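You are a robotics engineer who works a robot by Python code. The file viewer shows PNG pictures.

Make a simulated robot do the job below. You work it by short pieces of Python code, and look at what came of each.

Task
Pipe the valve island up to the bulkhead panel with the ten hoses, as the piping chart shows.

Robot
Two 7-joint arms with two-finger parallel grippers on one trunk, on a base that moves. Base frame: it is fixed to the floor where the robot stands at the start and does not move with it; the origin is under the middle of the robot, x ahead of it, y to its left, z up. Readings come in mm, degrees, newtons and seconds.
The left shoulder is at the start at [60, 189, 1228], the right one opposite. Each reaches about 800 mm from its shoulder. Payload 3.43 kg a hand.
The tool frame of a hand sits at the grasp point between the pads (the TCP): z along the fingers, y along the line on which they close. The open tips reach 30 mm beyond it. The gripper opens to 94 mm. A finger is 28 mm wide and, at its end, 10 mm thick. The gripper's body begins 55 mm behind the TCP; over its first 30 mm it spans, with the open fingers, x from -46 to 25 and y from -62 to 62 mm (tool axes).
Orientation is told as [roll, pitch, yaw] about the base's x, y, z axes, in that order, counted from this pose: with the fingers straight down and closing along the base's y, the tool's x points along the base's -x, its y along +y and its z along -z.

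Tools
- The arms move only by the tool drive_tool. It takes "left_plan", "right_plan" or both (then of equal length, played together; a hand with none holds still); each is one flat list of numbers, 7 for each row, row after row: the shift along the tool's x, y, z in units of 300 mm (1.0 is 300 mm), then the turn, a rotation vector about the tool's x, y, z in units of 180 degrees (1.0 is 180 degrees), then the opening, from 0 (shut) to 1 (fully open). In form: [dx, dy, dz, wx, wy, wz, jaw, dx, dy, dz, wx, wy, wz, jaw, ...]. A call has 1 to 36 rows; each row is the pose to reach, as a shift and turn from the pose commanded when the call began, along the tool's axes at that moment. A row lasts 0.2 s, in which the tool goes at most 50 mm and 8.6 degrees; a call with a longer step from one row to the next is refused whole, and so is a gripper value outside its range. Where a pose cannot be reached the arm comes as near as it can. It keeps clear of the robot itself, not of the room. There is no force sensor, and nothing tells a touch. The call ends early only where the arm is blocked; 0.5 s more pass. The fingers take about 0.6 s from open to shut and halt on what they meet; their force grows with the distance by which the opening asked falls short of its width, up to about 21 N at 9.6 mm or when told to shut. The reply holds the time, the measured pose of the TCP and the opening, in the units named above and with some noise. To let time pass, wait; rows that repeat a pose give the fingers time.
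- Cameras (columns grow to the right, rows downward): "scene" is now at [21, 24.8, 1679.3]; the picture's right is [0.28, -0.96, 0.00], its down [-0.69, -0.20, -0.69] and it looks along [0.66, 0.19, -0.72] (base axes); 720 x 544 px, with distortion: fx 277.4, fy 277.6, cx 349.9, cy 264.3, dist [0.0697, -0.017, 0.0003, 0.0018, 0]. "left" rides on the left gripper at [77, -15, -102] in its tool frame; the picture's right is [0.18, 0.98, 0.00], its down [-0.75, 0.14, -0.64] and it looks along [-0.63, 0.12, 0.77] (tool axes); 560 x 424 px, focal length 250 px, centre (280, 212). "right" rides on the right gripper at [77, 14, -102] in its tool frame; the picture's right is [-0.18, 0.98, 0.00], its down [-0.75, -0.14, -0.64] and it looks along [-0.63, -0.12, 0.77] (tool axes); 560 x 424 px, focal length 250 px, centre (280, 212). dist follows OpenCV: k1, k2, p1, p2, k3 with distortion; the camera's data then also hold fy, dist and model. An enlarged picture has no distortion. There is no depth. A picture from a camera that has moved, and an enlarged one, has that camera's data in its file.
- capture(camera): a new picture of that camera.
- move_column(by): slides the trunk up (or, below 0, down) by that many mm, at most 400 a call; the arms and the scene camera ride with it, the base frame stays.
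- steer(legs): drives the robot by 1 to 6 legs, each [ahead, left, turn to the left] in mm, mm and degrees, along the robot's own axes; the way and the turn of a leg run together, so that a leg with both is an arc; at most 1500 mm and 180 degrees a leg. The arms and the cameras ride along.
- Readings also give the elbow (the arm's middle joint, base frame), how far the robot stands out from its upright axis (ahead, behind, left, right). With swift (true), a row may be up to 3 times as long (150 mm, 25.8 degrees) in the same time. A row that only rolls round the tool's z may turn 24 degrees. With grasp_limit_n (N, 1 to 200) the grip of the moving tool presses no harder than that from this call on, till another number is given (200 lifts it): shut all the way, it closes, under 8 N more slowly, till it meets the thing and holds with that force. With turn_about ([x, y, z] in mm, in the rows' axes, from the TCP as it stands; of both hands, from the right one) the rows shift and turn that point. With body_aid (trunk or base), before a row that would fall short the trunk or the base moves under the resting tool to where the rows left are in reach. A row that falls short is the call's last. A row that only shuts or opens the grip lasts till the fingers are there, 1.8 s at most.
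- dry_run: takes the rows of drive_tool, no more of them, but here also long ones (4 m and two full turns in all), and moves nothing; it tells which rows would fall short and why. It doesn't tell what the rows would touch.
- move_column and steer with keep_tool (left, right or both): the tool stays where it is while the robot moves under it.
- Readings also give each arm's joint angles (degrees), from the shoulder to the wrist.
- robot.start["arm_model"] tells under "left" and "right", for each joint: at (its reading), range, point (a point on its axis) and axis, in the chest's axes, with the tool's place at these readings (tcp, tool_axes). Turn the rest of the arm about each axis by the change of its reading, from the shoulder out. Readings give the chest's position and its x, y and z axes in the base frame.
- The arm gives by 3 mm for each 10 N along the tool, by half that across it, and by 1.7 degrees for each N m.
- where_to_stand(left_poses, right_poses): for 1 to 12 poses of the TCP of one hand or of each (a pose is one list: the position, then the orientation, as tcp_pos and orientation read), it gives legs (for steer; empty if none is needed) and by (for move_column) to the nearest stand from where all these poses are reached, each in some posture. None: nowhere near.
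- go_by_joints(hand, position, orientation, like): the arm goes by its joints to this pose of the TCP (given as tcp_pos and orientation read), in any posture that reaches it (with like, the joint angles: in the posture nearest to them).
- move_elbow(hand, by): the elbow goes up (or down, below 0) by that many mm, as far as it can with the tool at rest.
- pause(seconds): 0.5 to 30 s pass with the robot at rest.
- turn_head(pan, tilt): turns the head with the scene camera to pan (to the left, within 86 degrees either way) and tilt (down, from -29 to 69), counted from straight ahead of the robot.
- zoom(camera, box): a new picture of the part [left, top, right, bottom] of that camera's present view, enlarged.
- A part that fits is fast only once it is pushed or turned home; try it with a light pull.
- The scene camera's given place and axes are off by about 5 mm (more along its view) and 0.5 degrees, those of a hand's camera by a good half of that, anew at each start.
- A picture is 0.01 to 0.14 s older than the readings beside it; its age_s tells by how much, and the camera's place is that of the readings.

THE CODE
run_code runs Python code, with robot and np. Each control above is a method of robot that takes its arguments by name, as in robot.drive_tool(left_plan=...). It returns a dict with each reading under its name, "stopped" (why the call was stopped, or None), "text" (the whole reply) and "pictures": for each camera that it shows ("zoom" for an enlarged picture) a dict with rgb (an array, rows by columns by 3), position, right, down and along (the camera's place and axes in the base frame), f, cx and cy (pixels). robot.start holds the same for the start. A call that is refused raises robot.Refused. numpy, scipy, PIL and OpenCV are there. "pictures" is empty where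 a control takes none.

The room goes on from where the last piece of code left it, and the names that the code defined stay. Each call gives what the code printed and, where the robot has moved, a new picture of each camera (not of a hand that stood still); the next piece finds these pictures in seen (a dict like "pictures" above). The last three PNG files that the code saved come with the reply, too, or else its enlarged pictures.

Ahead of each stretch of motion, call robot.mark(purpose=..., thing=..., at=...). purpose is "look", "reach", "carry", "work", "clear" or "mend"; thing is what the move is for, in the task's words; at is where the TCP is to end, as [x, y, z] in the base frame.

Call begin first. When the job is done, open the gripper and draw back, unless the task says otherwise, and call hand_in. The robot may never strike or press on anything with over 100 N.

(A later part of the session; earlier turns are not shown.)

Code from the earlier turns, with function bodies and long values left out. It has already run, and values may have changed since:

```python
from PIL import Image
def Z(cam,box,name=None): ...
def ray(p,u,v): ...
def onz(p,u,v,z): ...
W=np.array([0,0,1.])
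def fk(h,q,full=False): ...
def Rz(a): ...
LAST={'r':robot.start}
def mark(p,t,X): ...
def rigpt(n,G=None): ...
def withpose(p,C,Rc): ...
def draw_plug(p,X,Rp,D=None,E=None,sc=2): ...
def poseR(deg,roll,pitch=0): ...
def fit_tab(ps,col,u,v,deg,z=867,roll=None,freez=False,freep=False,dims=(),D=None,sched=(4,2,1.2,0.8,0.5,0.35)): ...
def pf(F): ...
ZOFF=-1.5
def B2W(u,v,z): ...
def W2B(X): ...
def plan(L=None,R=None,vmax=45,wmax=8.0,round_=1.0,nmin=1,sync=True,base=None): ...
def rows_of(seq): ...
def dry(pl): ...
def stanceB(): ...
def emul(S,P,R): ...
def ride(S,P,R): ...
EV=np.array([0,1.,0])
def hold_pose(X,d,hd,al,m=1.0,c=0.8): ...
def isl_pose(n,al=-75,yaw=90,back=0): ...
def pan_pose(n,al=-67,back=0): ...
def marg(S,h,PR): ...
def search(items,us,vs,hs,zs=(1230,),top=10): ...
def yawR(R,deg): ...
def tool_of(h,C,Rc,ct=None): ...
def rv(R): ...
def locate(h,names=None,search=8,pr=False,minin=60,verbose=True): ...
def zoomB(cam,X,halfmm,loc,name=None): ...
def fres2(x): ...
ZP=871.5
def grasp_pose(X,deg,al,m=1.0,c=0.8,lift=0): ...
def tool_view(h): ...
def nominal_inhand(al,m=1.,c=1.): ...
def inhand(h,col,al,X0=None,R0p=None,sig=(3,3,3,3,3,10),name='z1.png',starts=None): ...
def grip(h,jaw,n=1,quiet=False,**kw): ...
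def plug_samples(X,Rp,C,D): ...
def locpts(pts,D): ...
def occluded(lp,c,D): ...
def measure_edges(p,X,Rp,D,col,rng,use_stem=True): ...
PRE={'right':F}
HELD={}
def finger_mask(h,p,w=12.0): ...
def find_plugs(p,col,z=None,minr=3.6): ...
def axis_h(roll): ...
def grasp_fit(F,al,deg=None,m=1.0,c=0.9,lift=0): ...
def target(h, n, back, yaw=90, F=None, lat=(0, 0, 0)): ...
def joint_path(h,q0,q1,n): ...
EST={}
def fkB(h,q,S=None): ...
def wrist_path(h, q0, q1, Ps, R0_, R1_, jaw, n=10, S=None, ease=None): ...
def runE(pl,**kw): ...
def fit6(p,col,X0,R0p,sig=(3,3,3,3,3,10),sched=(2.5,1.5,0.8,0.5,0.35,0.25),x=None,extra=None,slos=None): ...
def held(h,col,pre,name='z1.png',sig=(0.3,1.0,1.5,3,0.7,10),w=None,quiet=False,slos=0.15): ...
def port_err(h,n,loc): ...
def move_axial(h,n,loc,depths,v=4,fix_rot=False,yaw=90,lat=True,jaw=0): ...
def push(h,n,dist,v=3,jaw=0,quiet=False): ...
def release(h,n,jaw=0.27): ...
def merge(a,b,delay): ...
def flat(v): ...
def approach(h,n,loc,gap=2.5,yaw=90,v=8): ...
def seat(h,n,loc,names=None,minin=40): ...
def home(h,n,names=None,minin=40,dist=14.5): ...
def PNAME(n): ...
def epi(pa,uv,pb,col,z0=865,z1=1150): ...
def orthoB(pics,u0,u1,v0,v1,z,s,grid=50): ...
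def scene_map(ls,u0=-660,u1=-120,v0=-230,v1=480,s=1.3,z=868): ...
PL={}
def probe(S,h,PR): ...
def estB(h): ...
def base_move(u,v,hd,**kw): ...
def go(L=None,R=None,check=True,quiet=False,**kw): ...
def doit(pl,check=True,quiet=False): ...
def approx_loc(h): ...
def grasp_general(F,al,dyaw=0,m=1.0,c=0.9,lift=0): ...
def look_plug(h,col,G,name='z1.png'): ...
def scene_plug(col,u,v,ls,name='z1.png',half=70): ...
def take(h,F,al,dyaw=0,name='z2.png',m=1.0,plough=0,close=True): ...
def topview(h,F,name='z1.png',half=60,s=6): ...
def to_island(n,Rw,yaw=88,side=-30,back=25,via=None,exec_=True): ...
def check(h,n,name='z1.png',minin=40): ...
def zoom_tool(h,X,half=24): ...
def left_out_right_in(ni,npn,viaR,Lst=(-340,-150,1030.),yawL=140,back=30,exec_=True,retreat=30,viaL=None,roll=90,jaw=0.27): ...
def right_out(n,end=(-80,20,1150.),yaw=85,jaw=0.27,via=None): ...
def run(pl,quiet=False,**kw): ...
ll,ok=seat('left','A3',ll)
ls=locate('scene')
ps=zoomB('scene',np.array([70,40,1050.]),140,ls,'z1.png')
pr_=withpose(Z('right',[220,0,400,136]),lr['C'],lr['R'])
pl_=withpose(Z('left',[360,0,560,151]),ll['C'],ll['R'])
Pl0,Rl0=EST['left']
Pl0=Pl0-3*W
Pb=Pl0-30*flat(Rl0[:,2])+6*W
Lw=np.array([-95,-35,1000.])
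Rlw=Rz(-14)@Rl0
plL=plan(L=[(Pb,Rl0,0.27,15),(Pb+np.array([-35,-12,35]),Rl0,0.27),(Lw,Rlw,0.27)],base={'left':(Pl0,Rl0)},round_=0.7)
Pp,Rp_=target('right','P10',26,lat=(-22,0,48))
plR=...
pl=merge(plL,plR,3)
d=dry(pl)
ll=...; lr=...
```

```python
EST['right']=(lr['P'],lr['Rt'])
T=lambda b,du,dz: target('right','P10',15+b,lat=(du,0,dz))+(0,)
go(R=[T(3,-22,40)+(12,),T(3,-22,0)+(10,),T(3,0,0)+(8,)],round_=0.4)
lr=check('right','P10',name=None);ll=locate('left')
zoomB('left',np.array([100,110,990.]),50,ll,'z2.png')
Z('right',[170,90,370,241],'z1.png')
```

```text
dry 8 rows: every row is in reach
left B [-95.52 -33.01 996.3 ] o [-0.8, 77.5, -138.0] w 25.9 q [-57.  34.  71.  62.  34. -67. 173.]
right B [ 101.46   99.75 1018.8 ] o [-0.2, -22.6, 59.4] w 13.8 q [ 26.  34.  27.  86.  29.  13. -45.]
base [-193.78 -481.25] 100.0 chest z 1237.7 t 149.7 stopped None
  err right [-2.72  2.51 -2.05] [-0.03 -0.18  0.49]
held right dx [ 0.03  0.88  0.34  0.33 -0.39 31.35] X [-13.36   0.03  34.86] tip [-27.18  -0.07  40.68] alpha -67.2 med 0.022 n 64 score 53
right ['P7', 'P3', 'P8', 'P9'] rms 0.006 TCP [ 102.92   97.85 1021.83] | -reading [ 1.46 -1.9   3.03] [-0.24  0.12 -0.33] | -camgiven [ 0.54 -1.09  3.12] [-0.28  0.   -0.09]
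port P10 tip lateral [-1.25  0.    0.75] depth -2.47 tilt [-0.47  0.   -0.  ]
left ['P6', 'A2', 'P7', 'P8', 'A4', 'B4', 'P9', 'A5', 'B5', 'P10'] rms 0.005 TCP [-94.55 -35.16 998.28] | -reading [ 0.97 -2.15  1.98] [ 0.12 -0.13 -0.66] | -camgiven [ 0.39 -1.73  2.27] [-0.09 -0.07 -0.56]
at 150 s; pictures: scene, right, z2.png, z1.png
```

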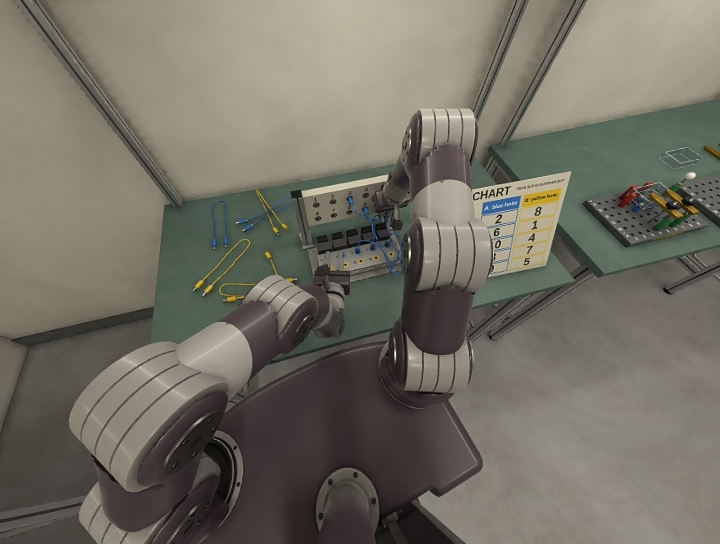

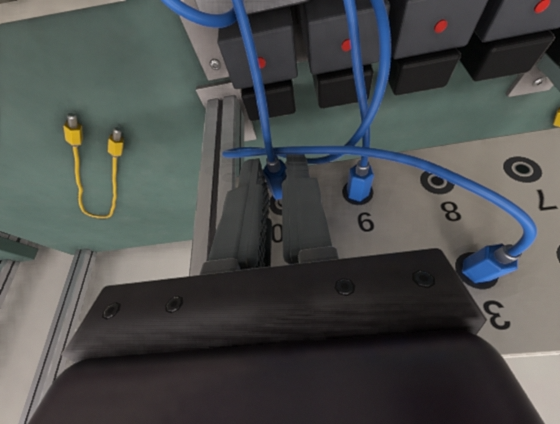

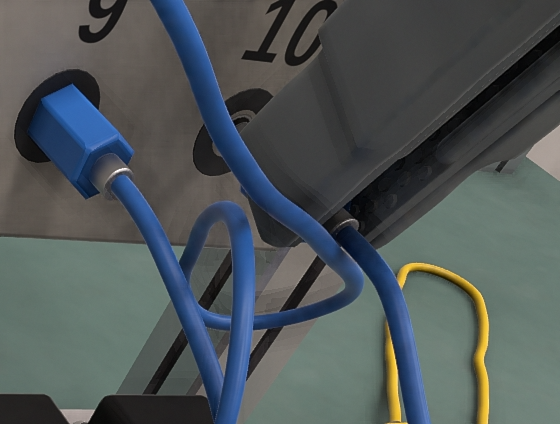

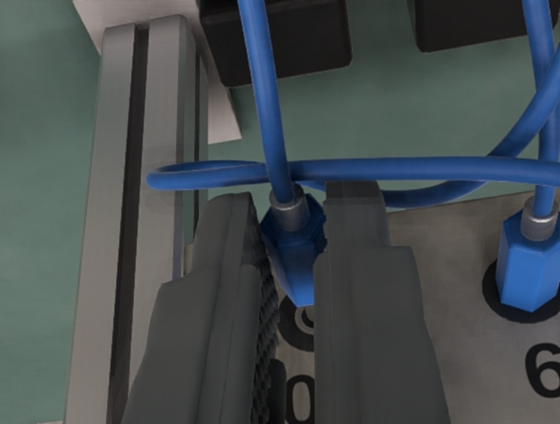

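```python
lr,ok=seat('right','P10',lr);print(ok)
F=held('right','b',PRE['right'])
ll=locate('left');zoomB('left',np.array([100,110,990.]),50,ll,'z2.png');
```

```text
right ['P7', 'P3', 'P8', 'P9'] rms 0.004 TCP [ 104.3   104.62 1021.34] | -reading [ 1.72 -2.49  2.84] [-0.    0.06 -0.44] | -camgiven [ 2.16 -2.7   2.54] [-0.17  0.01 -0.06]
port P10 tip lateral [0.09 0.   0.21] depth 4.27 tilt [-0.53  0.    0.1 ]
right ['P7', 'P3', 'P8', 'P9'] rms 0.005 TCP [ 104.48  115.2  1021.49] | -reading [ 1.93 -1.38  1.79] [-0.02  0.02 -0.27] | -camgiven [ 2.81 -1.75  3.18] [-0.11 -0.12  0.01]
port P10 tip lateral [ 0.1   0.   -0.08] depth 14.55 tilt [-1.15  0.    0.18]
right ['P7', 'P3', 'P8', 'P9'] rms 0.002 TCP [ 104.33  114.81 1021.07] | -reading [ 1.83 -1.27  1.87] [-0.08 -0.04 -0.4 ] | -camgiven [ 1.84 -0.9   3.48] [-0.26 -0.1  -0.1 ]
port P10 tip lateral [0.07 0.   0.03] depth 14.52 tilt [-0.41  0.    0.17]
left B [-95.31 -33.94 996.4 ] o [-0.6, 77.5, -137.8] w 25.9 q [-57.  34.  71.  62.  34. -67. 172.]
right B [ 102.5   116.09 1019.2 ] o [-0.1, -22.5, 59.6] w 13.8 q [ 26.  38.  24.  83.  26.  15. -41.]
base [-193.8  -481.02] 100.0 chest z 1238.4 t 152.2 stopped None
True
held right dx [  0.01   0.89   0.28   0.78  -0.57 -29.62] X [-13.31   0.01  34.84] tip [-27.09  -0.14  40.76] alpha -66.7 med 0.021 n 53 score 45
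left ['P6', 'A2', 'P7', 'P8', 'A4', 'B4', 'P9', 'A5', 'B5'] rms 0.007 TCP [-95.01 -34.08 997.95] | -reading [ 0.3  -0.14  1.55] [ 0.09 -0.11 -0.64] | -camgiven [ 1.65 -2.19  0.73] [-0.04 -0.09 -0.56]
at 152 s; pictures: scene, right, z1.png, z2.png
```

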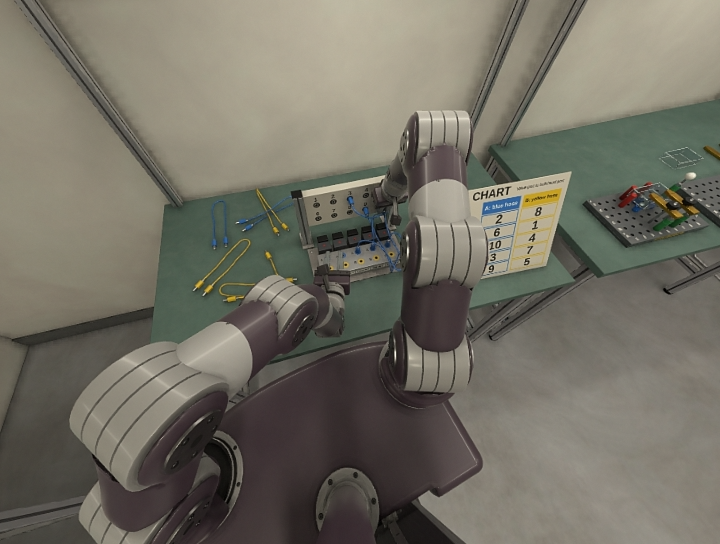

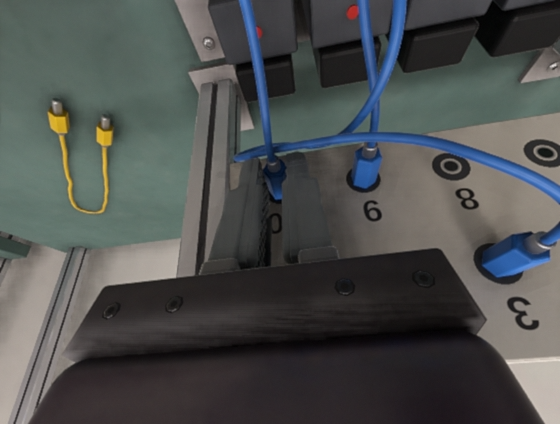

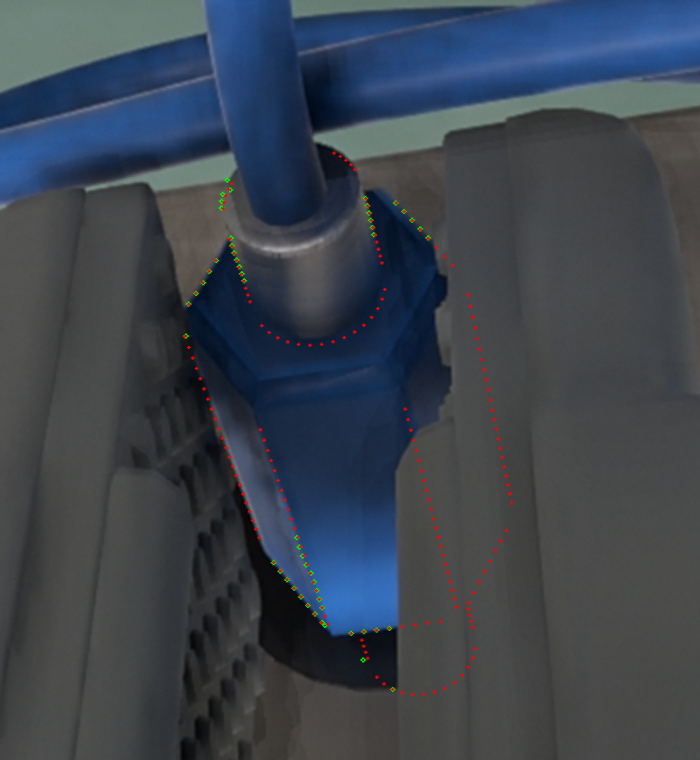

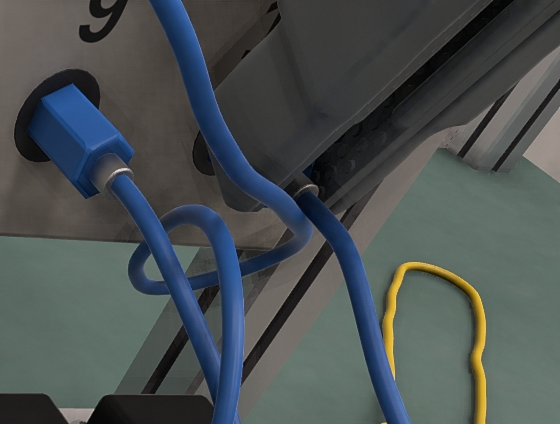

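```python
push('right','P10',12.5,v=5,quiet=True)
lr=locate('right',minin=40);port_err('right','P10',lr)
F=held('right','b',PRE['right'],name=None)
```

```text
right ['P7', 'P3', 'P8', 'P9'] rms 0.004 TCP [ 104.41  115.28 1021.5 ] | -reading [ 1.83 -1.44  1.8 ] [-0.08 -0.   -0.38] | -camgiven [ 2.65 -1.45  2.44] [-0.08 -0.1  -0.09]
port P10 tip lateral [ 0.11  0.   -0.17] depth 14.55 tilt [-1.31  0.    0.07]
held right dx [-0.01  0.86  0.3  -0.08 -0.43 29.73] X [-13.31  -0.01  34.86] tip [-27.18  -0.13  40.59] alpha -67.6 med 0.015 n 54 score 42
at 153 s; pictures: scene, left, 1207_zoom.png, 1208_zoom.png, 1209_zoom.png
```

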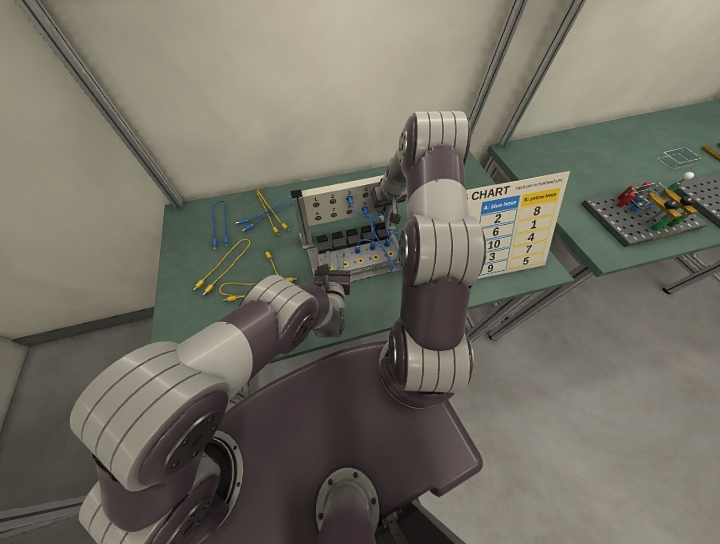

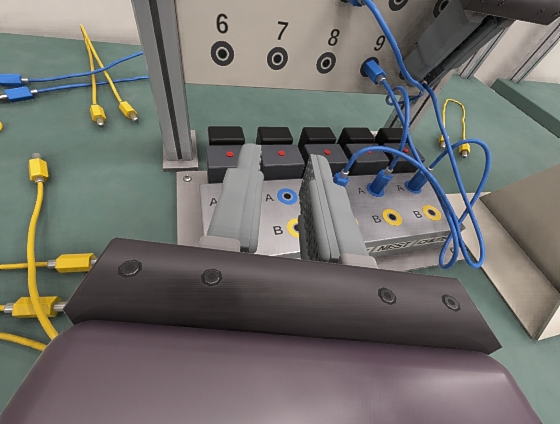

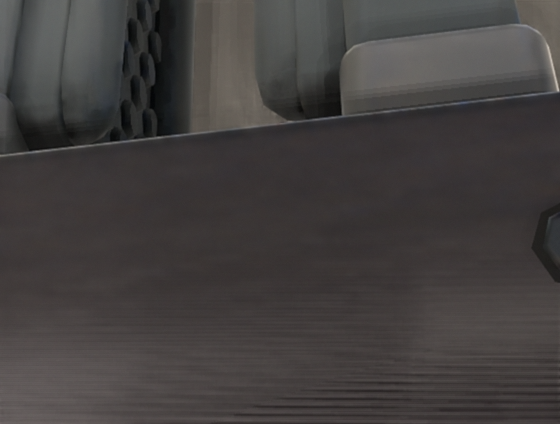

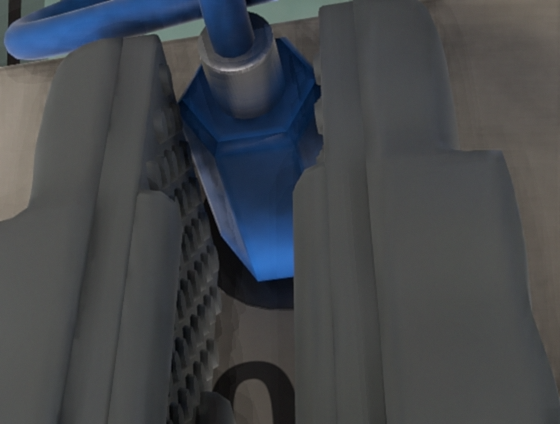

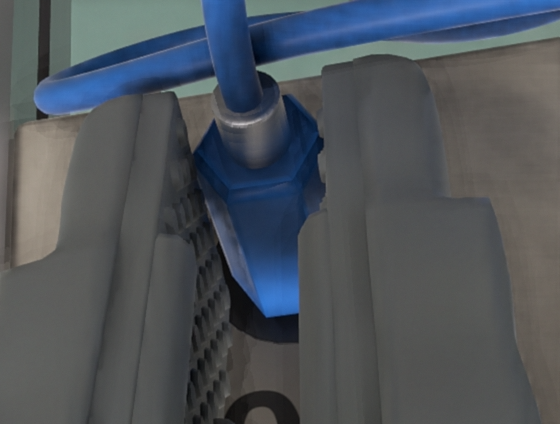

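```python
push('right','P10',-6.5,v=7,quiet=True)
right_out('P10',end=(110,40,1165.),yaw=90,via=[(EST['right'][0]+np.array([0,-30,70]),EST['right'][1],0.27)])
ll=locate('left');lr=locate('right');ls=locate('scene')
def seatedR(n,roll=0):
    if n[0]=='P': return poseR(90,roll+30)
    return np.column_stack([[-1,0,0],[0,1,0],[0,0,-1.]])@Rz(roll+30)
def check_seat(n,col,locs,name=None):
    X0=rigpt(n);D=EV if n[0]=='P' else -W;ps=[zoomB(c,X0-14*D,22,l) for c,l in locs]
    Fs=[fit6(ps[0],col,X0,seatedR(n),(0.3,0.3,3,1,1,100),sched=(1.5,0.85,0.85,0.5,0.35),x=[0,0,0,0,0,ro],extra=ps[1:]) for ro in(0,15,30,45)]
    F=max(Fs,key=lambda F:F['score']);print(n,'seat dx',F['x'],'n',F['n'],'score %.0f med %.3f'%(F['score'],F['med']))
    return draw_plug(ps[0],F['X'],F['R'],None,F['E'][0],1)
ims=[check_seat(n,'b',[('left',ll),('right',lr)]) for n in('P9','P10','P3')]
Image.fromarray(np.hstack(ims)).save('z1.png')
pl_=zoomB('left',np.array([80,10,950.]),90,ll,'z2.png')
ps=zoomB('scene',np.array([70,10,950.]),100,ls,'z3.png')
```

```text
dry 5 rows: every row is in reach
left B [-95.13 -34.42 995.9 ] o [-0.7, 77.6, -138.0] w 25.9 q [-57.  34.  71.  62.  34. -67. 172.]
right B [ 109.14   41.29 1161.7 ] o [-0.1, -15.2, 58.9] w 29.8 q [ 29.  17.  16.  97.   8.  36. -25.]
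base [-193.87 -481.3 ] 100.0 chest z 1238.8 t 156.2 stopped None
  err right [-0.86  1.29 -3.3 ] [ 0.2  -0.1   0.27]
left ['P6', 'A2', 'P7', 'P8', 'A4', 'B4', 'P9', 'A5', 'B5', 'P10'] rms 0.006 TCP [-94.64 -35.02 998.26] | -reading [ 0.49 -0.6   2.36] [ 0.03 -0.08 -0.55] | -camgiven [ 0.22 -1.45  1.05] [-0.02 -0.11 -0.53]
right ['P1', 'P6', 'P2', 'P7', 'P3', 'P8', 'P4', 'P9', 'A5', 'P5', 'P10'] rms 0.006 TCP [ 110.57   39.31 1164.47] | -reading [ 1.43 -1.98  2.77] [ 0.1   0.03 -0.31] | -camgiven [ 0.45 -2.27  3.67] [ 0.03  0.02 -0.01]
scene ['P1', 'P6', 'B2', 'P2', 'P7', 'A3', 'B3', 'P3', 'P8', 'A4', 'B4', 'P4', 'P9', 'A5', 'B5', 'P5', 'P10'] rms 0.005 [ 1.14  2.08 -2.72] [ 0.11 -0.16 -0.14]
P9 seat dx [-0.09 -0.12  0.01 -0.12  0.19  0.52] n 303 score 203 med 0.041
P10 seat dx [-0.09 -0.1  -0.01 -0.08  0.09 31.17] n 294 score 186 med 0.051
P3 seat dx [ 0.13 -0.23  0.07 -0.56  0.58 28.09] n 170 score 137 med 0.028
at 156 s; pictures: scene, right, left, z1.png, z2.png, z3.png
```

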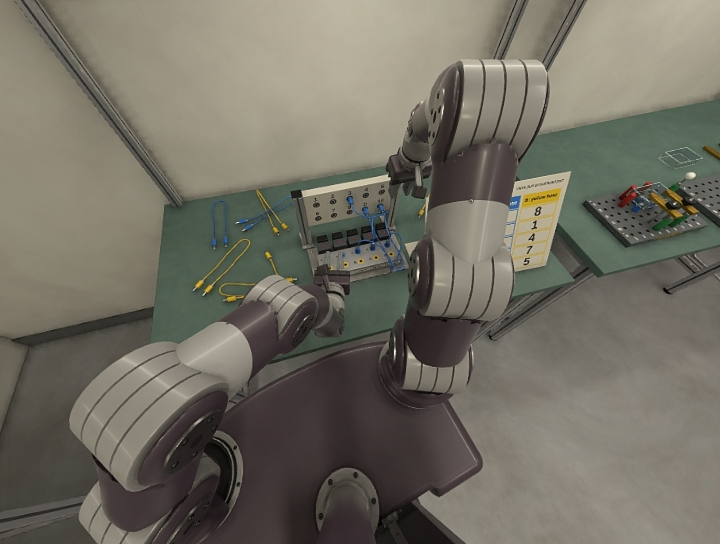

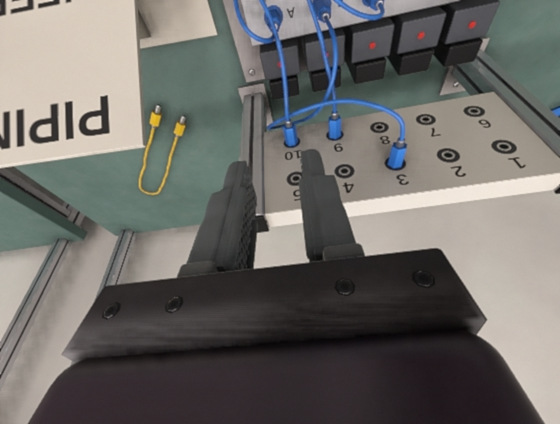

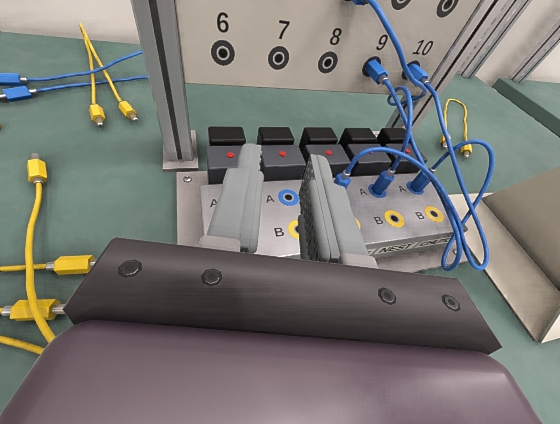

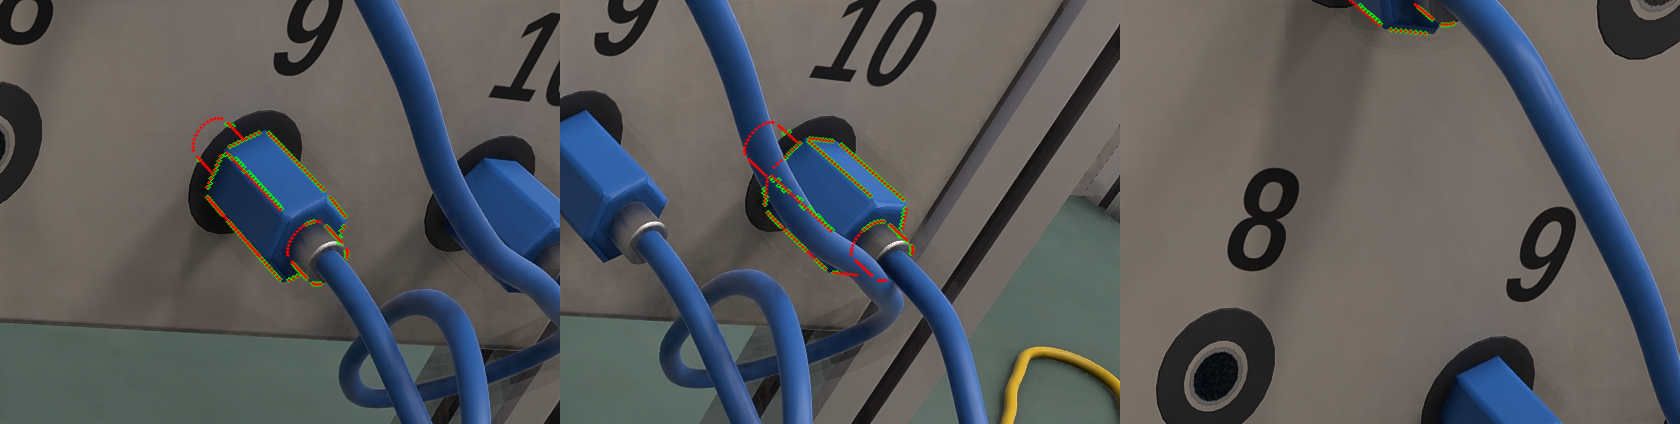

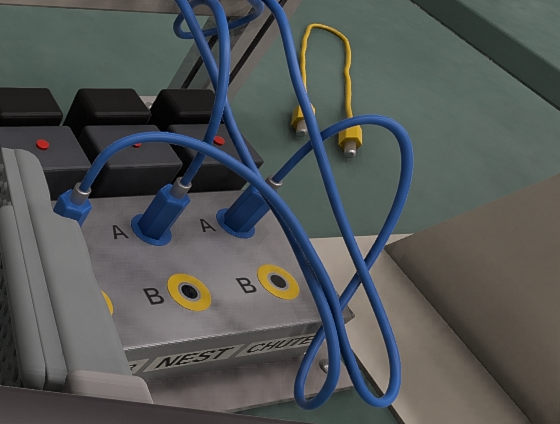

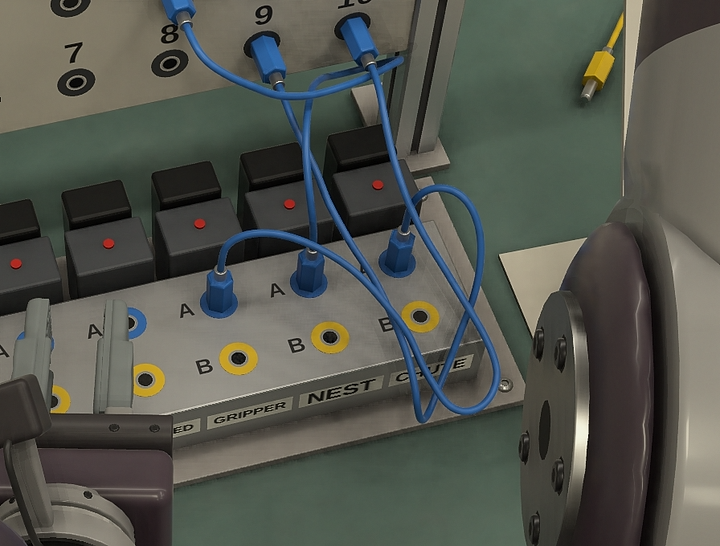

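```python
import inspect
r=robot.capture(camera='scene')
p=r['pictures']['scene'];Image.fromarray(p['rgb']).resize((1440,1088)).save('s.png')
print(r['text'][:1500])
print(stanceB())
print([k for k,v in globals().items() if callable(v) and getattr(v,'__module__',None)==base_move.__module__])
```

```text
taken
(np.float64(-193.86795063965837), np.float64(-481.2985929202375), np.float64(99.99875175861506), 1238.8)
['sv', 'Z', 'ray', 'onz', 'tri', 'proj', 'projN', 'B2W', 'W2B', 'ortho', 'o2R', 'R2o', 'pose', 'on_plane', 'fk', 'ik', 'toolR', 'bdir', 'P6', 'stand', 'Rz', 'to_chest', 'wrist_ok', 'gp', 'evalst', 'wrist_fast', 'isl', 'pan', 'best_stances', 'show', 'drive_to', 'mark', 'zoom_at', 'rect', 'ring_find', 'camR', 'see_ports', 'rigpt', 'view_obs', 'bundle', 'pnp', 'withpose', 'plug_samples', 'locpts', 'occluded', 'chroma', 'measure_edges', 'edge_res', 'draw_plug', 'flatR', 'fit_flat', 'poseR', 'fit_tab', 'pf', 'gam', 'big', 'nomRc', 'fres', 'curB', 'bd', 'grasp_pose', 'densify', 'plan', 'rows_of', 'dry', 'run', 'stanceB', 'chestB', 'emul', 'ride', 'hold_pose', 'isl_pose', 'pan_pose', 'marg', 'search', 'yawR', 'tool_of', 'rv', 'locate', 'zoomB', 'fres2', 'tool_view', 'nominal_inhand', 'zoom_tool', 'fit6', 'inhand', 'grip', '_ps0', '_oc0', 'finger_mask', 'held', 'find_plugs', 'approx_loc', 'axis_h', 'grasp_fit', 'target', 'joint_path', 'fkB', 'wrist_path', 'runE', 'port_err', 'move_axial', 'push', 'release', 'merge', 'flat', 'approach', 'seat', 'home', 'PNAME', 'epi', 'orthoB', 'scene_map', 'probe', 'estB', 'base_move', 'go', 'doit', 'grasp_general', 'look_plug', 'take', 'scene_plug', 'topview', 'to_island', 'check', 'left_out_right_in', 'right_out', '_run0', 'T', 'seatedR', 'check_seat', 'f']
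at 156 s; pictures: s.png
```

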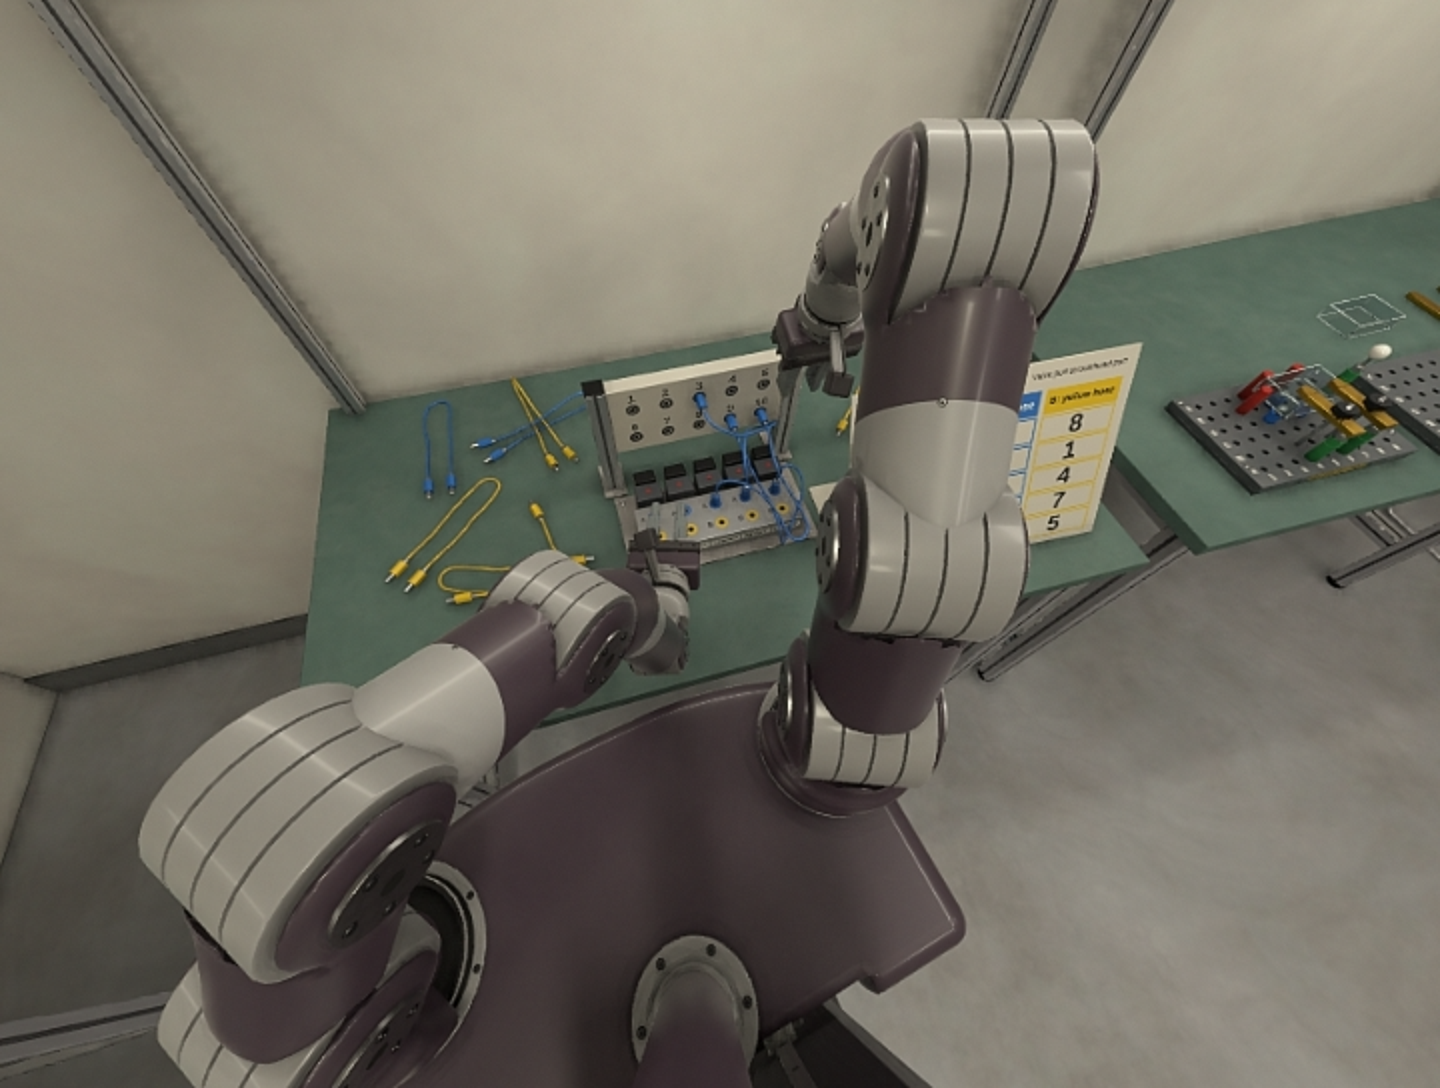

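```python
ls=locate('scene')
p=zoomB('scene',np.array([330,190,868.]),150,ls,'z1.png')
r=robot.capture(camera='right');Image.fromarray(r['pictures']['right']['rgb']).resize((1120,848)).save('z2.png')
print({k:v for k,v in PL.items()}.keys())
for k,v in PL.items(): print(k, v['X'], v['deg'])
```

```text
scene ['P1', 'P6', 'B2', 'P2', 'P7', 'A3', 'B3', 'P3', 'P8', 'A4', 'B4', 'P4', 'P9', 'A5', 'B5', 'P5', 'P10'] rms 0.005 [ 1.11  2.11 -2.7 ] [ 0.11 -0.16 -0.14]
dict_keys(['H3a', 'H3b', 'H4a', 'H7a', 'H7b', 'H8a', 'H8b', 'H9a', 'H9b'])
H3a [-237.58   14.9   871.5 ] 343.6962930701416
H3b [-248.32  -21.66  871.5 ] 343.80830736089064
H4a [-356.45  101.55  871.5 ] 66.56335970822995
H7a [-431.02  218.61  871.5 ] 270.2853059149604
H7b [-469.04  218.34  871.5 ] 270.1755274570032
H8a [-359.58  267.98  871.5 ] 207.257185637676
H8b [-378.98  306.96  871.5 ] 186.09502465188547
H9a [-215.4   232.43  871.5 ] 297.09149820893794
H9b [-251.97  221.22  871.5 ] 286.1209837892411
at 156 s; pictures: z1.png, z2.png
```

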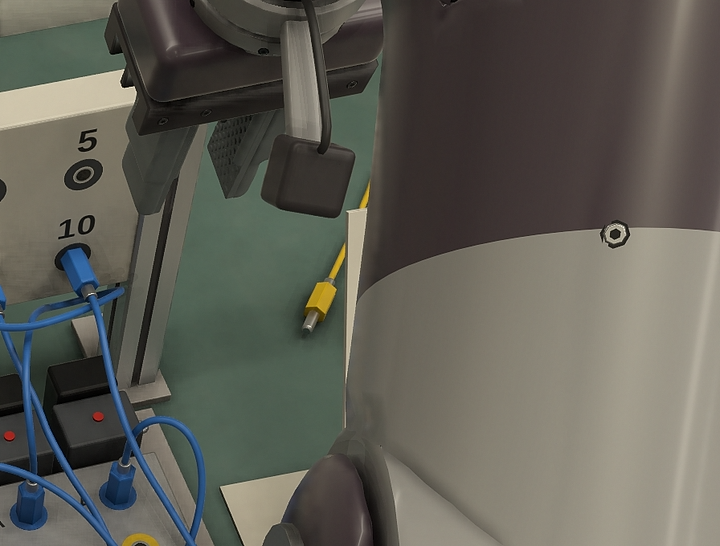

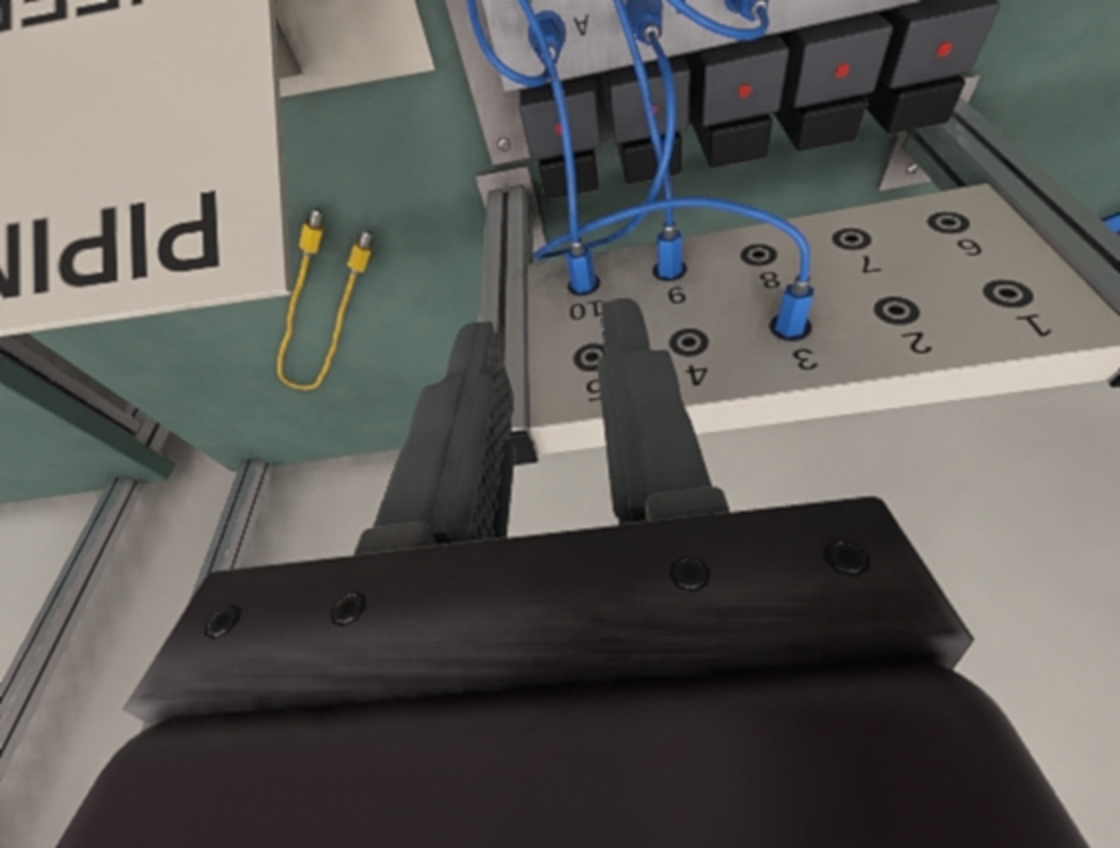

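```python
lr=locate('right',minin=40)
p=zoomB('right',np.array([305,152,871.]),50,lr,'z1.png');c=find_plugs(p,'y');print(np.round(c))
ps=zoomB('scene',np.array([292,166,871.]),30,ls)
for nm,(u,v) in dict(H2a=(292,166),H2b=(320,139)).items():
    cc=min(c,key=lambda c:np.hypot(c[0]-u,c[1]-v));pp=zoomB('right',np.array([cc[0],cc[1],871.]),30,lr)
    F=fit_tab([pp]+([ps] if nm=='H2a' else []),'y',cc[0],cc[1],cc[2],z=ZP-0.5,sched=(3,1.5,.8,.5));pf(F);F['col']='y';PL[nm]=F
pics=[zoomB('right',np.array([u,v,868.]),130,lr) for u,v in((320,150),(420,300))]
im=orthoB(pics,180,560,50,420,868,2);Image.fromarray(np.array(im)).save('z2.png')
```

```text
right ['P1', 'P6', 'P2', 'P7', 'P3', 'P8', 'P4', 'P9', 'A5', 'P5', 'P10'] rms 0.006 TCP [ 110.57   39.31 1164.48] | -reading [ 1.43 -1.98  2.78] [ 0.1   0.03 -0.31] | -camgiven [ 0.45 -2.26  3.68] [ 0.03  0.02 -0.01]
[[285. 166. 228. 328.]
 [314. 140. 228. 332.]]
X [283.56 163.52 871.  ] deg 228.9 roll 26.8 pitch -0.0 med 0.056 [159, 160] score 180
X [312.29 138.38 871.  ] deg 228.5 roll 28.3 pitch -0.0 med 0.056 [166] score 106
at 156 s; pictures: z1.png, z2.png
```

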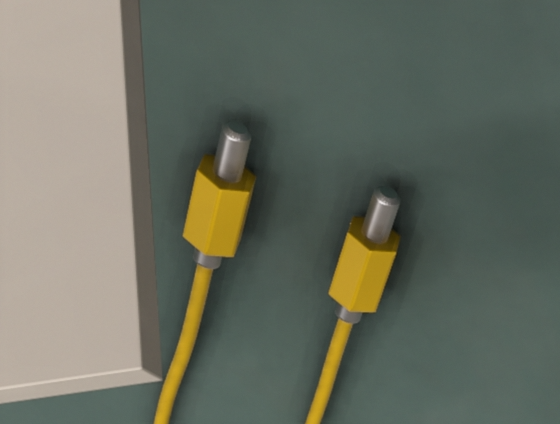

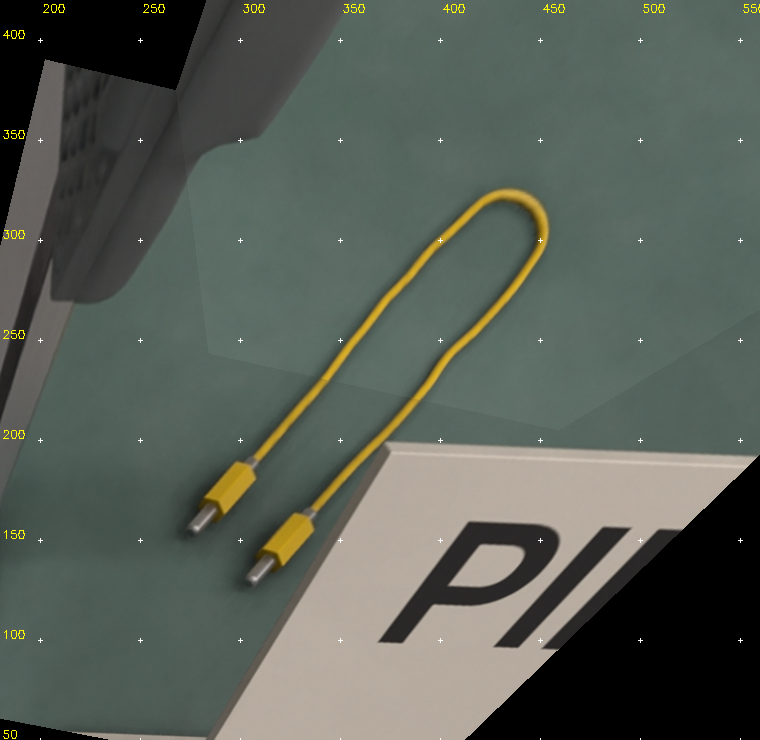

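```python
def armpts(h,q,S):
    P,Rt,pts,axs=fk(h,q,True);Rc=Rz(S[2]);o=np.array([S[0],S[1],S[3]-ZOFF]);return o+pts@Rc.T,o+Rc@P
OBS=np.array([[190+t*420,21-t*20,1118] for t in np.linspace(0,1,30)]+[[168+22*t,-135+156*t,864+254*t] for t in np.linspace(0,1,20)]+[[u,v,1099] for u in np.linspace(-170,170,25) for v in(141,171)])
def segd(X,a,b):
    t=np.clip((X-a)@(b-a)/max(1e-9,(b-a)@(b-a)),0,1);return np.linalg.norm(X-a-t[:,None]*(b-a),axis=1).min()
def clear(h,q,S):
    pts,P=armpts(h,q,S);return min(segd(OBS,pts[2],pts[3]),segd(OBS,pts[3],pts[5]),segd(OBS,pts[5],P))
q=LAST['r']['right_joint angles'];print(np.round(armpts('right',q,stanceB())[0]),W2B(LAST['r']['right_elbow']) if 'right_elbow' in LAST['r'] else LAST['r'].keys())
print(LAST['r']['text'])
for hs in(('left','H2a','right','H2b'),):
    items=[('left',grasp_general(PL['H2a'],-76)),('right',grasp_general(PL['H2b'],-75))]
    res=search(items,range(100,381,40),(-300,-330,-360,-400),range(60,151,10),(1200,1240,1280),top=0)
    for m_,S,ms in res[:25]:
        qs=[marg(S,h,PR)[1] for h,PR in items];print(S,np.round(ms),[int(clear(h,q,S)) for (h,PR),q in zip(items,qs)],np.round(qs[0]),np.round(qs[1]))
```

```text
[[ -17. -390. 1140.]
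 [ -17. -390. 1240.]
 [  -1. -346. 1392.]
 [  36. -238. 1507.]
 [  65. -154. 1479.]
 [ 110.  -19. 1362.]
 [ 110.   -1. 1294.]] [  32.92 -233.45 1504.6 ]
clock: 156.2
left_tcp_pos: [604.8, 200.2, 994.4]
left_orientation: [-0.7, 77.6, -138.0]
left_width: 25.9
left_joint angles: [-57.3, 33.9, 71.1, 62.0, 33.9, -66.7, 172.5]
left_elbow: [365.2, 46.6, 1297.8]
right_tcp_pos: [818.6, 158.4, 1160.2]
right_orientation: [-0.1, -15.2, 58.9]
right_width: 29.8
right_joint angles: [28.9, 17.0, 15.7, 96.9, 8.2, 36.2, -25.4]
right_elbow: [610.4, -36.4, 1503.1]
right joints allow a turn about the tool's z of: [190.0, -140.0]
trunk travel left (down, up): [-811.0, 179.0]
robot x, y, heading: [287.7, -129.8, 68.6]
stands out: [489.0, 262.0, 278.0, 439.0]
chest position: [290.9, -123.8, 1238.8]
chest axes: [[0.367, 0.9302, -0.0016], [-0.9302, 0.367, 0.0017], [0.0021, 0.0009, 1.0]]
head pan, tilt: [-25.0, 58.1]
(380, -300, 90, 1280) [10. 17.] [144, 138] [-17.  68.  22.  58.  -8.  45. 162.] [ -26.   80.   -3.   74.   23.   38. -132.]
(380, -300, 90, 1240) [10. 16.] [145, 135] [-17.  65.  14.  70.  -8.  45. 162.] [ -26.   74.   -4.   79.   22.   39. -131.]
(380, -300, 90, 1200) [10. 14.] [143, 131] [-17.  71. -12.  88.  -8.  45. 162.] [ -26.   71.  -11.   86.   21.   41. -130.]
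(380, -300, 80, 1280) [10.  9.] [145, 118] [ -6.  53.  50.  46.  -8.  44. 162.] [ -35.   89.  -11.   64.   19.   46. -128.]
(380, -300, 80, 1240) [10.  8.] [145, 116] [ -6.  47.  46.  55.  -8.  45. 162.] [ -35.   83.  -13.   71.   19.   47. -128.]
(340, -300, 90, 1240) [ 7. 18.] [139, 140] [-21.  68.  11.  67.  -6.  48. 165.] [ -21.   71.   -2.   83.   23.   37. -137.]
(340, -300, 80, 1200) [7. 9.] [141, 118] [-11.  47.  34.  65.  -6.  47. 165.] [ -30.   74.  -12.   80.   19.   46. -132.]
(340, -300, 80, 1240) [ 7. 11.] [141, 123] [-11.  50.  43.  53.  -6.  47. 165.] [ -30.   80.  -12.   76.   19.   44. -133.]
(340, -300, 80, 1280) [ 7. 12.] [142, 126] [-11.  56.  47.  43.  -7.  47. 165.] [ -30.   86.  -11.   70.   20.   43. -133.]
(340, -300, 90, 1280) [ 7. 20.] [142, 143] [-21.  74.  12.  60.  -6.  47. 165.] [ -21.   77.   -1.   78.   23.   35. -138.]
(340, -300, 90, 1200) [ 6. 16.] [137, 135] [-21.  74. -14.  85.  -6.  49. 165.] [ -21.   68.   -8.   90.   21.   39. -135.]
(380, -330, 90, 1280) [ 6. 10.] [134, 123] [-16.  89. -15.  70.  -8.  49. 161.] [ -24.   89.  -14.   68.   20.   45. -129.]
(380, -300, 80, 1200) [10.  6.] [145, 112] [ -6.  44.  37.  67.  -8.  45. 162.] [ -35.   77.  -13.   75.   18.   49. -127.]
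(380, -330, 90, 1240) [ 5. 10.] [131, 120] [-16.  80. -10.  73.  -8.  50. 160.] [ -24.   83.  -15.   74.   19.   45. -129.]
(300, -330, 80, 1240) [5. 6.] [136, 111] [-14.  71.   7.  66.  -5.  50. 167.] [ -25.   83.  -12.   70.   17.   49. -135.]
(300, -330, 80, 1280) [5. 7.] [136, 113] [-14.  74.  16.  54.  -5.  50. 167.] [ -25.   89.  -11.   63.   17.   48. -136.]
(380, -300, 100, 1280) [ 5. 24.] [130, 152] [-26.  89. -13.  67.  -8.  50. 161.] [ -16.   74.    1.   83.   28.   31. -138.]
(300, -300, 70, 1240) [4. 5.] [137, 107] [ -5.  41.  62.  41.  -5.  50. 168.] [ -35.   83.  -11.   67.   16.   50. -135.]
(300, -330, 80, 1200) [4. 4.] [134, 106] [-14.  74. -12.  81.  -5.  51. 167.] [ -25.   77.  -13.   74.   16.   51. -135.]
(300, -300, 90, 1240) [ 4. 20.] [135, 144] [-25.  86. -21.  78.  -5.  51. 168.] [ -16.   71.   -5.   89.   23.   35. -142.]
(300, -300, 90, 1280) [ 4. 22.] [136, 148] [-25.  80.   4.  59.  -5.  50. 168.] [ -16.   77.   -4.   84.   24.   33. -143.]
(300, -300, 80, 1240) [ 4. 13.] [135, 128] [-16.  53.  42.  48.  -5.  51. 168.] [ -26.   77.   -9.   80.   19.   42. -138.]
(300, -300, 80, 1200) [ 4. 11.] [136, 123] [-16.  50.  32.  61.  -5.  50. 168.] [ -26.   74.  -15.   86.   18.   44. -137.]
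(300, -300, 70, 1280) [4. 5.] [145, 109] [ -5.  50.  58.  39.  -5.  47. 168.] [ -35.   92.  -15.   63.   16.   50. -135.]
(340, -330, 80, 1280) [8. 4.] [143, 105] [-10.  71.  17.  59.  -7.  46. 164.] [ -29.   92.  -12.   58.   17.   51. -131.]
at 156 s; pictures: none, as the robot has not moved
```

```python
def sdbox(X,lo,hi):
    lo=np.array(lo,float);hi=np.array(hi,float);d=np.abs(X-(lo+hi)/2)-(hi-lo)/2
    return np.linalg.norm(np.maximum(d,0),axis=1)+np.minimum(d.max(1),0)
C0=np.array([168,-135,864.]);ce2=np.array([22,156,254.]);cl_=np.linalg.norm(ce2);ce2/=cl_;ce1=np.array([1,-0.07,0.]);ce1-=ce2*(ce1@ce2);ce1/=np.linalg.norm(ce1);CM=np.column_stack([ce1,ce2,np.cross(ce1,ce2)])
def sdf(X):
    X=np.atleast_2d(X)
    return dict(panel=np.minimum(sdbox(X,(-170,141,960),(170,171,1099)),np.minimum(sdbox(X,(140,141,864),(170,171,1099)),sdbox(X,(-170,141,864),(-140,171,1099)))),
      island=np.minimum(sdbox(X,(-135,-24,864),(135,60,910)),sdbox(X,(-130,60,864),(130,125,925))),
      chart=sdbox((X-C0)@CM,(0,0,-4),(440,cl_,2)),table=sdbox(X,(-645,-225,830),(645,470,863.8)),wall=470-X[:,1])
def handpts(h,w=30):
    s=-1 if h=='left' else 1
    A=[[x,y,z,0] for x in(-14,14) for y in(-w/2-10,w/2+10) for z in(30,0,-30)]+[[x,y,z,0] for x in(-46,-10,25) for y in(-62,-30,0,30,62) for z in(-55,-85,-115)]+[[77,14*s,-102,26],[55,0,-130,15]]+[[0,0,z,45] for z in(-130,-165,-205)]
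    return np.array(A,float)
def clr(h,P,R,S=None,q=None,skipf=False):
    A=handpts(h)[12 if skipf else 0:];X=P+A[:,:3]@R.T;r=A[:,3]
    if q is not None:
        pts,_=armpts(h,q,S);t=np.linspace(0,1,9)[:,None];Y=np.r_[pts[3]*(1-t)+pts[5]*t,pts[2]*(1-t)+pts[3]*t];X=np.r_[X,Y];r=np.r_[r,np.full(len(Y),55.)]
    d={k:(v-r).min() for k,v in sdf(X).items()};k=min(d,key=d.get);return d[k],k
def audit(pl,S=None,step=2,skipf=False):
    S=S or stanceB()
    for h,s in pl.items():
        out=[]
        for i in list(range(0,len(s)-1,step))+[len(s)-1]:
            P,R=s[i][:2];m,q=marg(S,h,(P,R));c,k=clr(h,P,R,S,q,skipf);out.append('%d:m%d/%s%d'%(i,m,k[0],c))
        print(h,' '.join(out))
    if len(pl)==2:
        o=[]
        for i in range(len(pl['left'])):
            A,B_=handpts('left'),handpts('right');X=pl['left'][i][0]+A[:,:3]@pl['left'][i][1].T;Y=pl['right'][i][0]+B_[:,:3]@pl['right'][i][1].T
            o.append((np.linalg.norm(X[:,None]-Y[None],axis=2)-A[:,3][:,None]-B_[:,3][None]).min())
        print('hand-hand min %.0f at %d'%(min(o),np.argmin(o)))
S2=(350,-300,88,1239)
for h,k,al in(('left','H2a',-78),('right','H2b',-75)):
    for lift in(0,25,60,100,150,200):
        PR=grasp_general(PL[k],al,lift=lift);m,q=marg(S2,h,PR);print(h,lift,np.round(PR[0]),int(m),np.round(q) if q is not None else None,clr(h,*PR,S2,q,True))
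for h in('left','right'): print(h,ride(S2,*estB(h))[0])
```

```text
left 0 [297. 179. 897.] 8 [-18.  56.  33.  57.  -6.  46. 163.] (np.float64(63.20219072476248), 'panel')
left 25 [297. 179. 922.] 8 [-18.  56.  23.  67.  -6.  45. 163.] (np.float64(63.20219072476248), 'panel')
left 60 [297. 179. 957.] 8 [-18.  56.  11.  78.  -6.  46. 163.] (np.float64(63.20219072476248), 'panel')
left 100 [297. 179. 997.] 6 [-18.  62. -12.  93.  -6.  48. 163.] (np.float64(63.20219072476248), 'panel')
left 150 [ 297.  179. 1047.] 1 [-18.  56. -13.  94.  -5.  54. 162.] (np.float64(64.1401261515308), 'panel')
left 200 [ 297.  179. 1097.] -5 [-18.  50. -12.  93.  -5.  60. 162.] (np.float64(87.78859095461391), 'panel')
right 0 [327. 155. 897.] 16 [ -24.   74.   -6.   82.   22.   39. -134.] (np.float64(79.75992376661134), 'table')
right 25 [327. 155. 922.] 15 [ -24.   71.   -8.   86.   21.   40. -134.] (np.float64(90.66899279352336), 'panel')
right 60 [327. 155. 957.] 12 [ -24.   68.  -12.   90.   20.   42. -132.] (np.float64(90.66899279352336), 'panel')
right 100 [327. 155. 997.] 9 [ -24.   62.  -11.   92.   19.   46. -131.] (np.float64(89.7446784062316), 'chart')
right 150 [ 327.  155. 1047.] 3 [ -24.   56.  -12.   93.   17.   51. -128.] (np.float64(81.26713055757294), 'chart')
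right 200 [ 327.  155. 1097.] 0 [ -24.   50.  -11.   91. -164.  -57.   54.] (np.float64(95.90915215541588), 'chart')
left [ 539.49  115.99 1000.2 ]
right [ 755.6   146.74 1165.2 ]
at 156 s; pictures: none, as the robot has not moved
```

```python
p=zoomB('scene',np.array([620,-200,500.]),450,ls,'z1.png')
v=withpose(ls['view'],ls['C'],ls['R'])
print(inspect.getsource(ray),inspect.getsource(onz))
pz=p
```

```text
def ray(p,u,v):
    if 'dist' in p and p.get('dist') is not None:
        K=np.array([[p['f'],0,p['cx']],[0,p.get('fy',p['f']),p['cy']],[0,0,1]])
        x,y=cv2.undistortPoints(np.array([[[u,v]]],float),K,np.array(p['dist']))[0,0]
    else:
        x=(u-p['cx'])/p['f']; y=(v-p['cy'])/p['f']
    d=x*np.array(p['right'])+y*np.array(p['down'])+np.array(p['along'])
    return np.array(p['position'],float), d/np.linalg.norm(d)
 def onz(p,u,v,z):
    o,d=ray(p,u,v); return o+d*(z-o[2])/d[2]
at 156 s; pictures: z1.png
```

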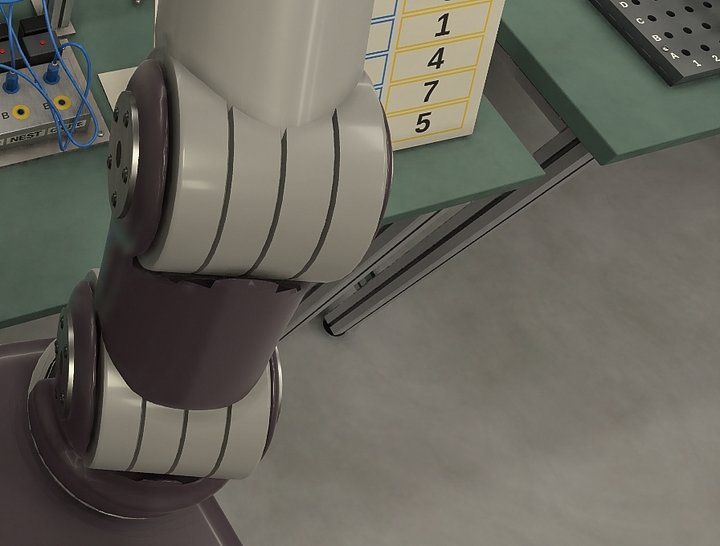

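```python
print('corner',onz(pz,543,174,863.8),'chart BR',onz(pz,472,134,866),'other table corner',onz(pz,603,160,863.8),'other leg foot',onz(pz,332,330,0))
for z in(0,200,400,600,800): print(z,onz(pz,290,335,z),onz(pz,440,212,z))
print(robot.start['text'][:3000])
```

```text
corner [ 644.82 -222.93  863.8 ] chart BR [ 594.87 -152.    866.  ] other table corner [ 728.3  -225.54  863.8 ] other leg foot [ 796.25 -181.73    0.  ]
0 [ 700.81 -167.31    0.  ] [1198.88    8.41    0.  ]
200 [ 597.39 -202.55  200.  ] [1035.9   -47.85  200.  ]
400 [ 493.97 -237.79  400.  ] [ 872.93 -104.1   400.  ]
600 [ 390.55 -273.03  600.  ] [ 709.95 -160.35  600.  ]
800 [ 287.13 -308.28  800.  ] [ 546.97 -216.61  800.  ]
clock: 0.0
left_tcp_pos: [238.9, 499.9, 1020.8]
left_orientation: [-0.1, 0.1, 0.0]
left_width: 94.2
left_joint angles: [60.2, 22.0, 27.6, 103.2, 0.0, 27.2, -60.2]
left_elbow: [159.9, 365.2, 1451.0]
right_tcp_pos: [334.3, -104.7, 1048.7]
right_orientation: [-0.1, 0.0, -0.1]
right_width: 94.2
right_joint angles: [-16.9, 11.4, 24.5, 122.4, 0.0, 21.8, 16.9]
right_elbow: [206.9, -144.0, 1491.1]
trunk travel left (down, up): [-800.0, 190.0]
robot x, y, heading: [-2.0, -1.1, 0.1]
stands out: [383.0, 230.0, 562.0, 269.0]
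chest position: [1.9, 1.7, 1228.9]
chest axes: [[1.0, 0.0, -0.0008], [0.0, 1.0, -0.0012], [0.0008, 0.0012, 1.0]]
head pan, tilt: [16.0, 46.2]
at 156 s; pictures: none, as the robot has not moved
```

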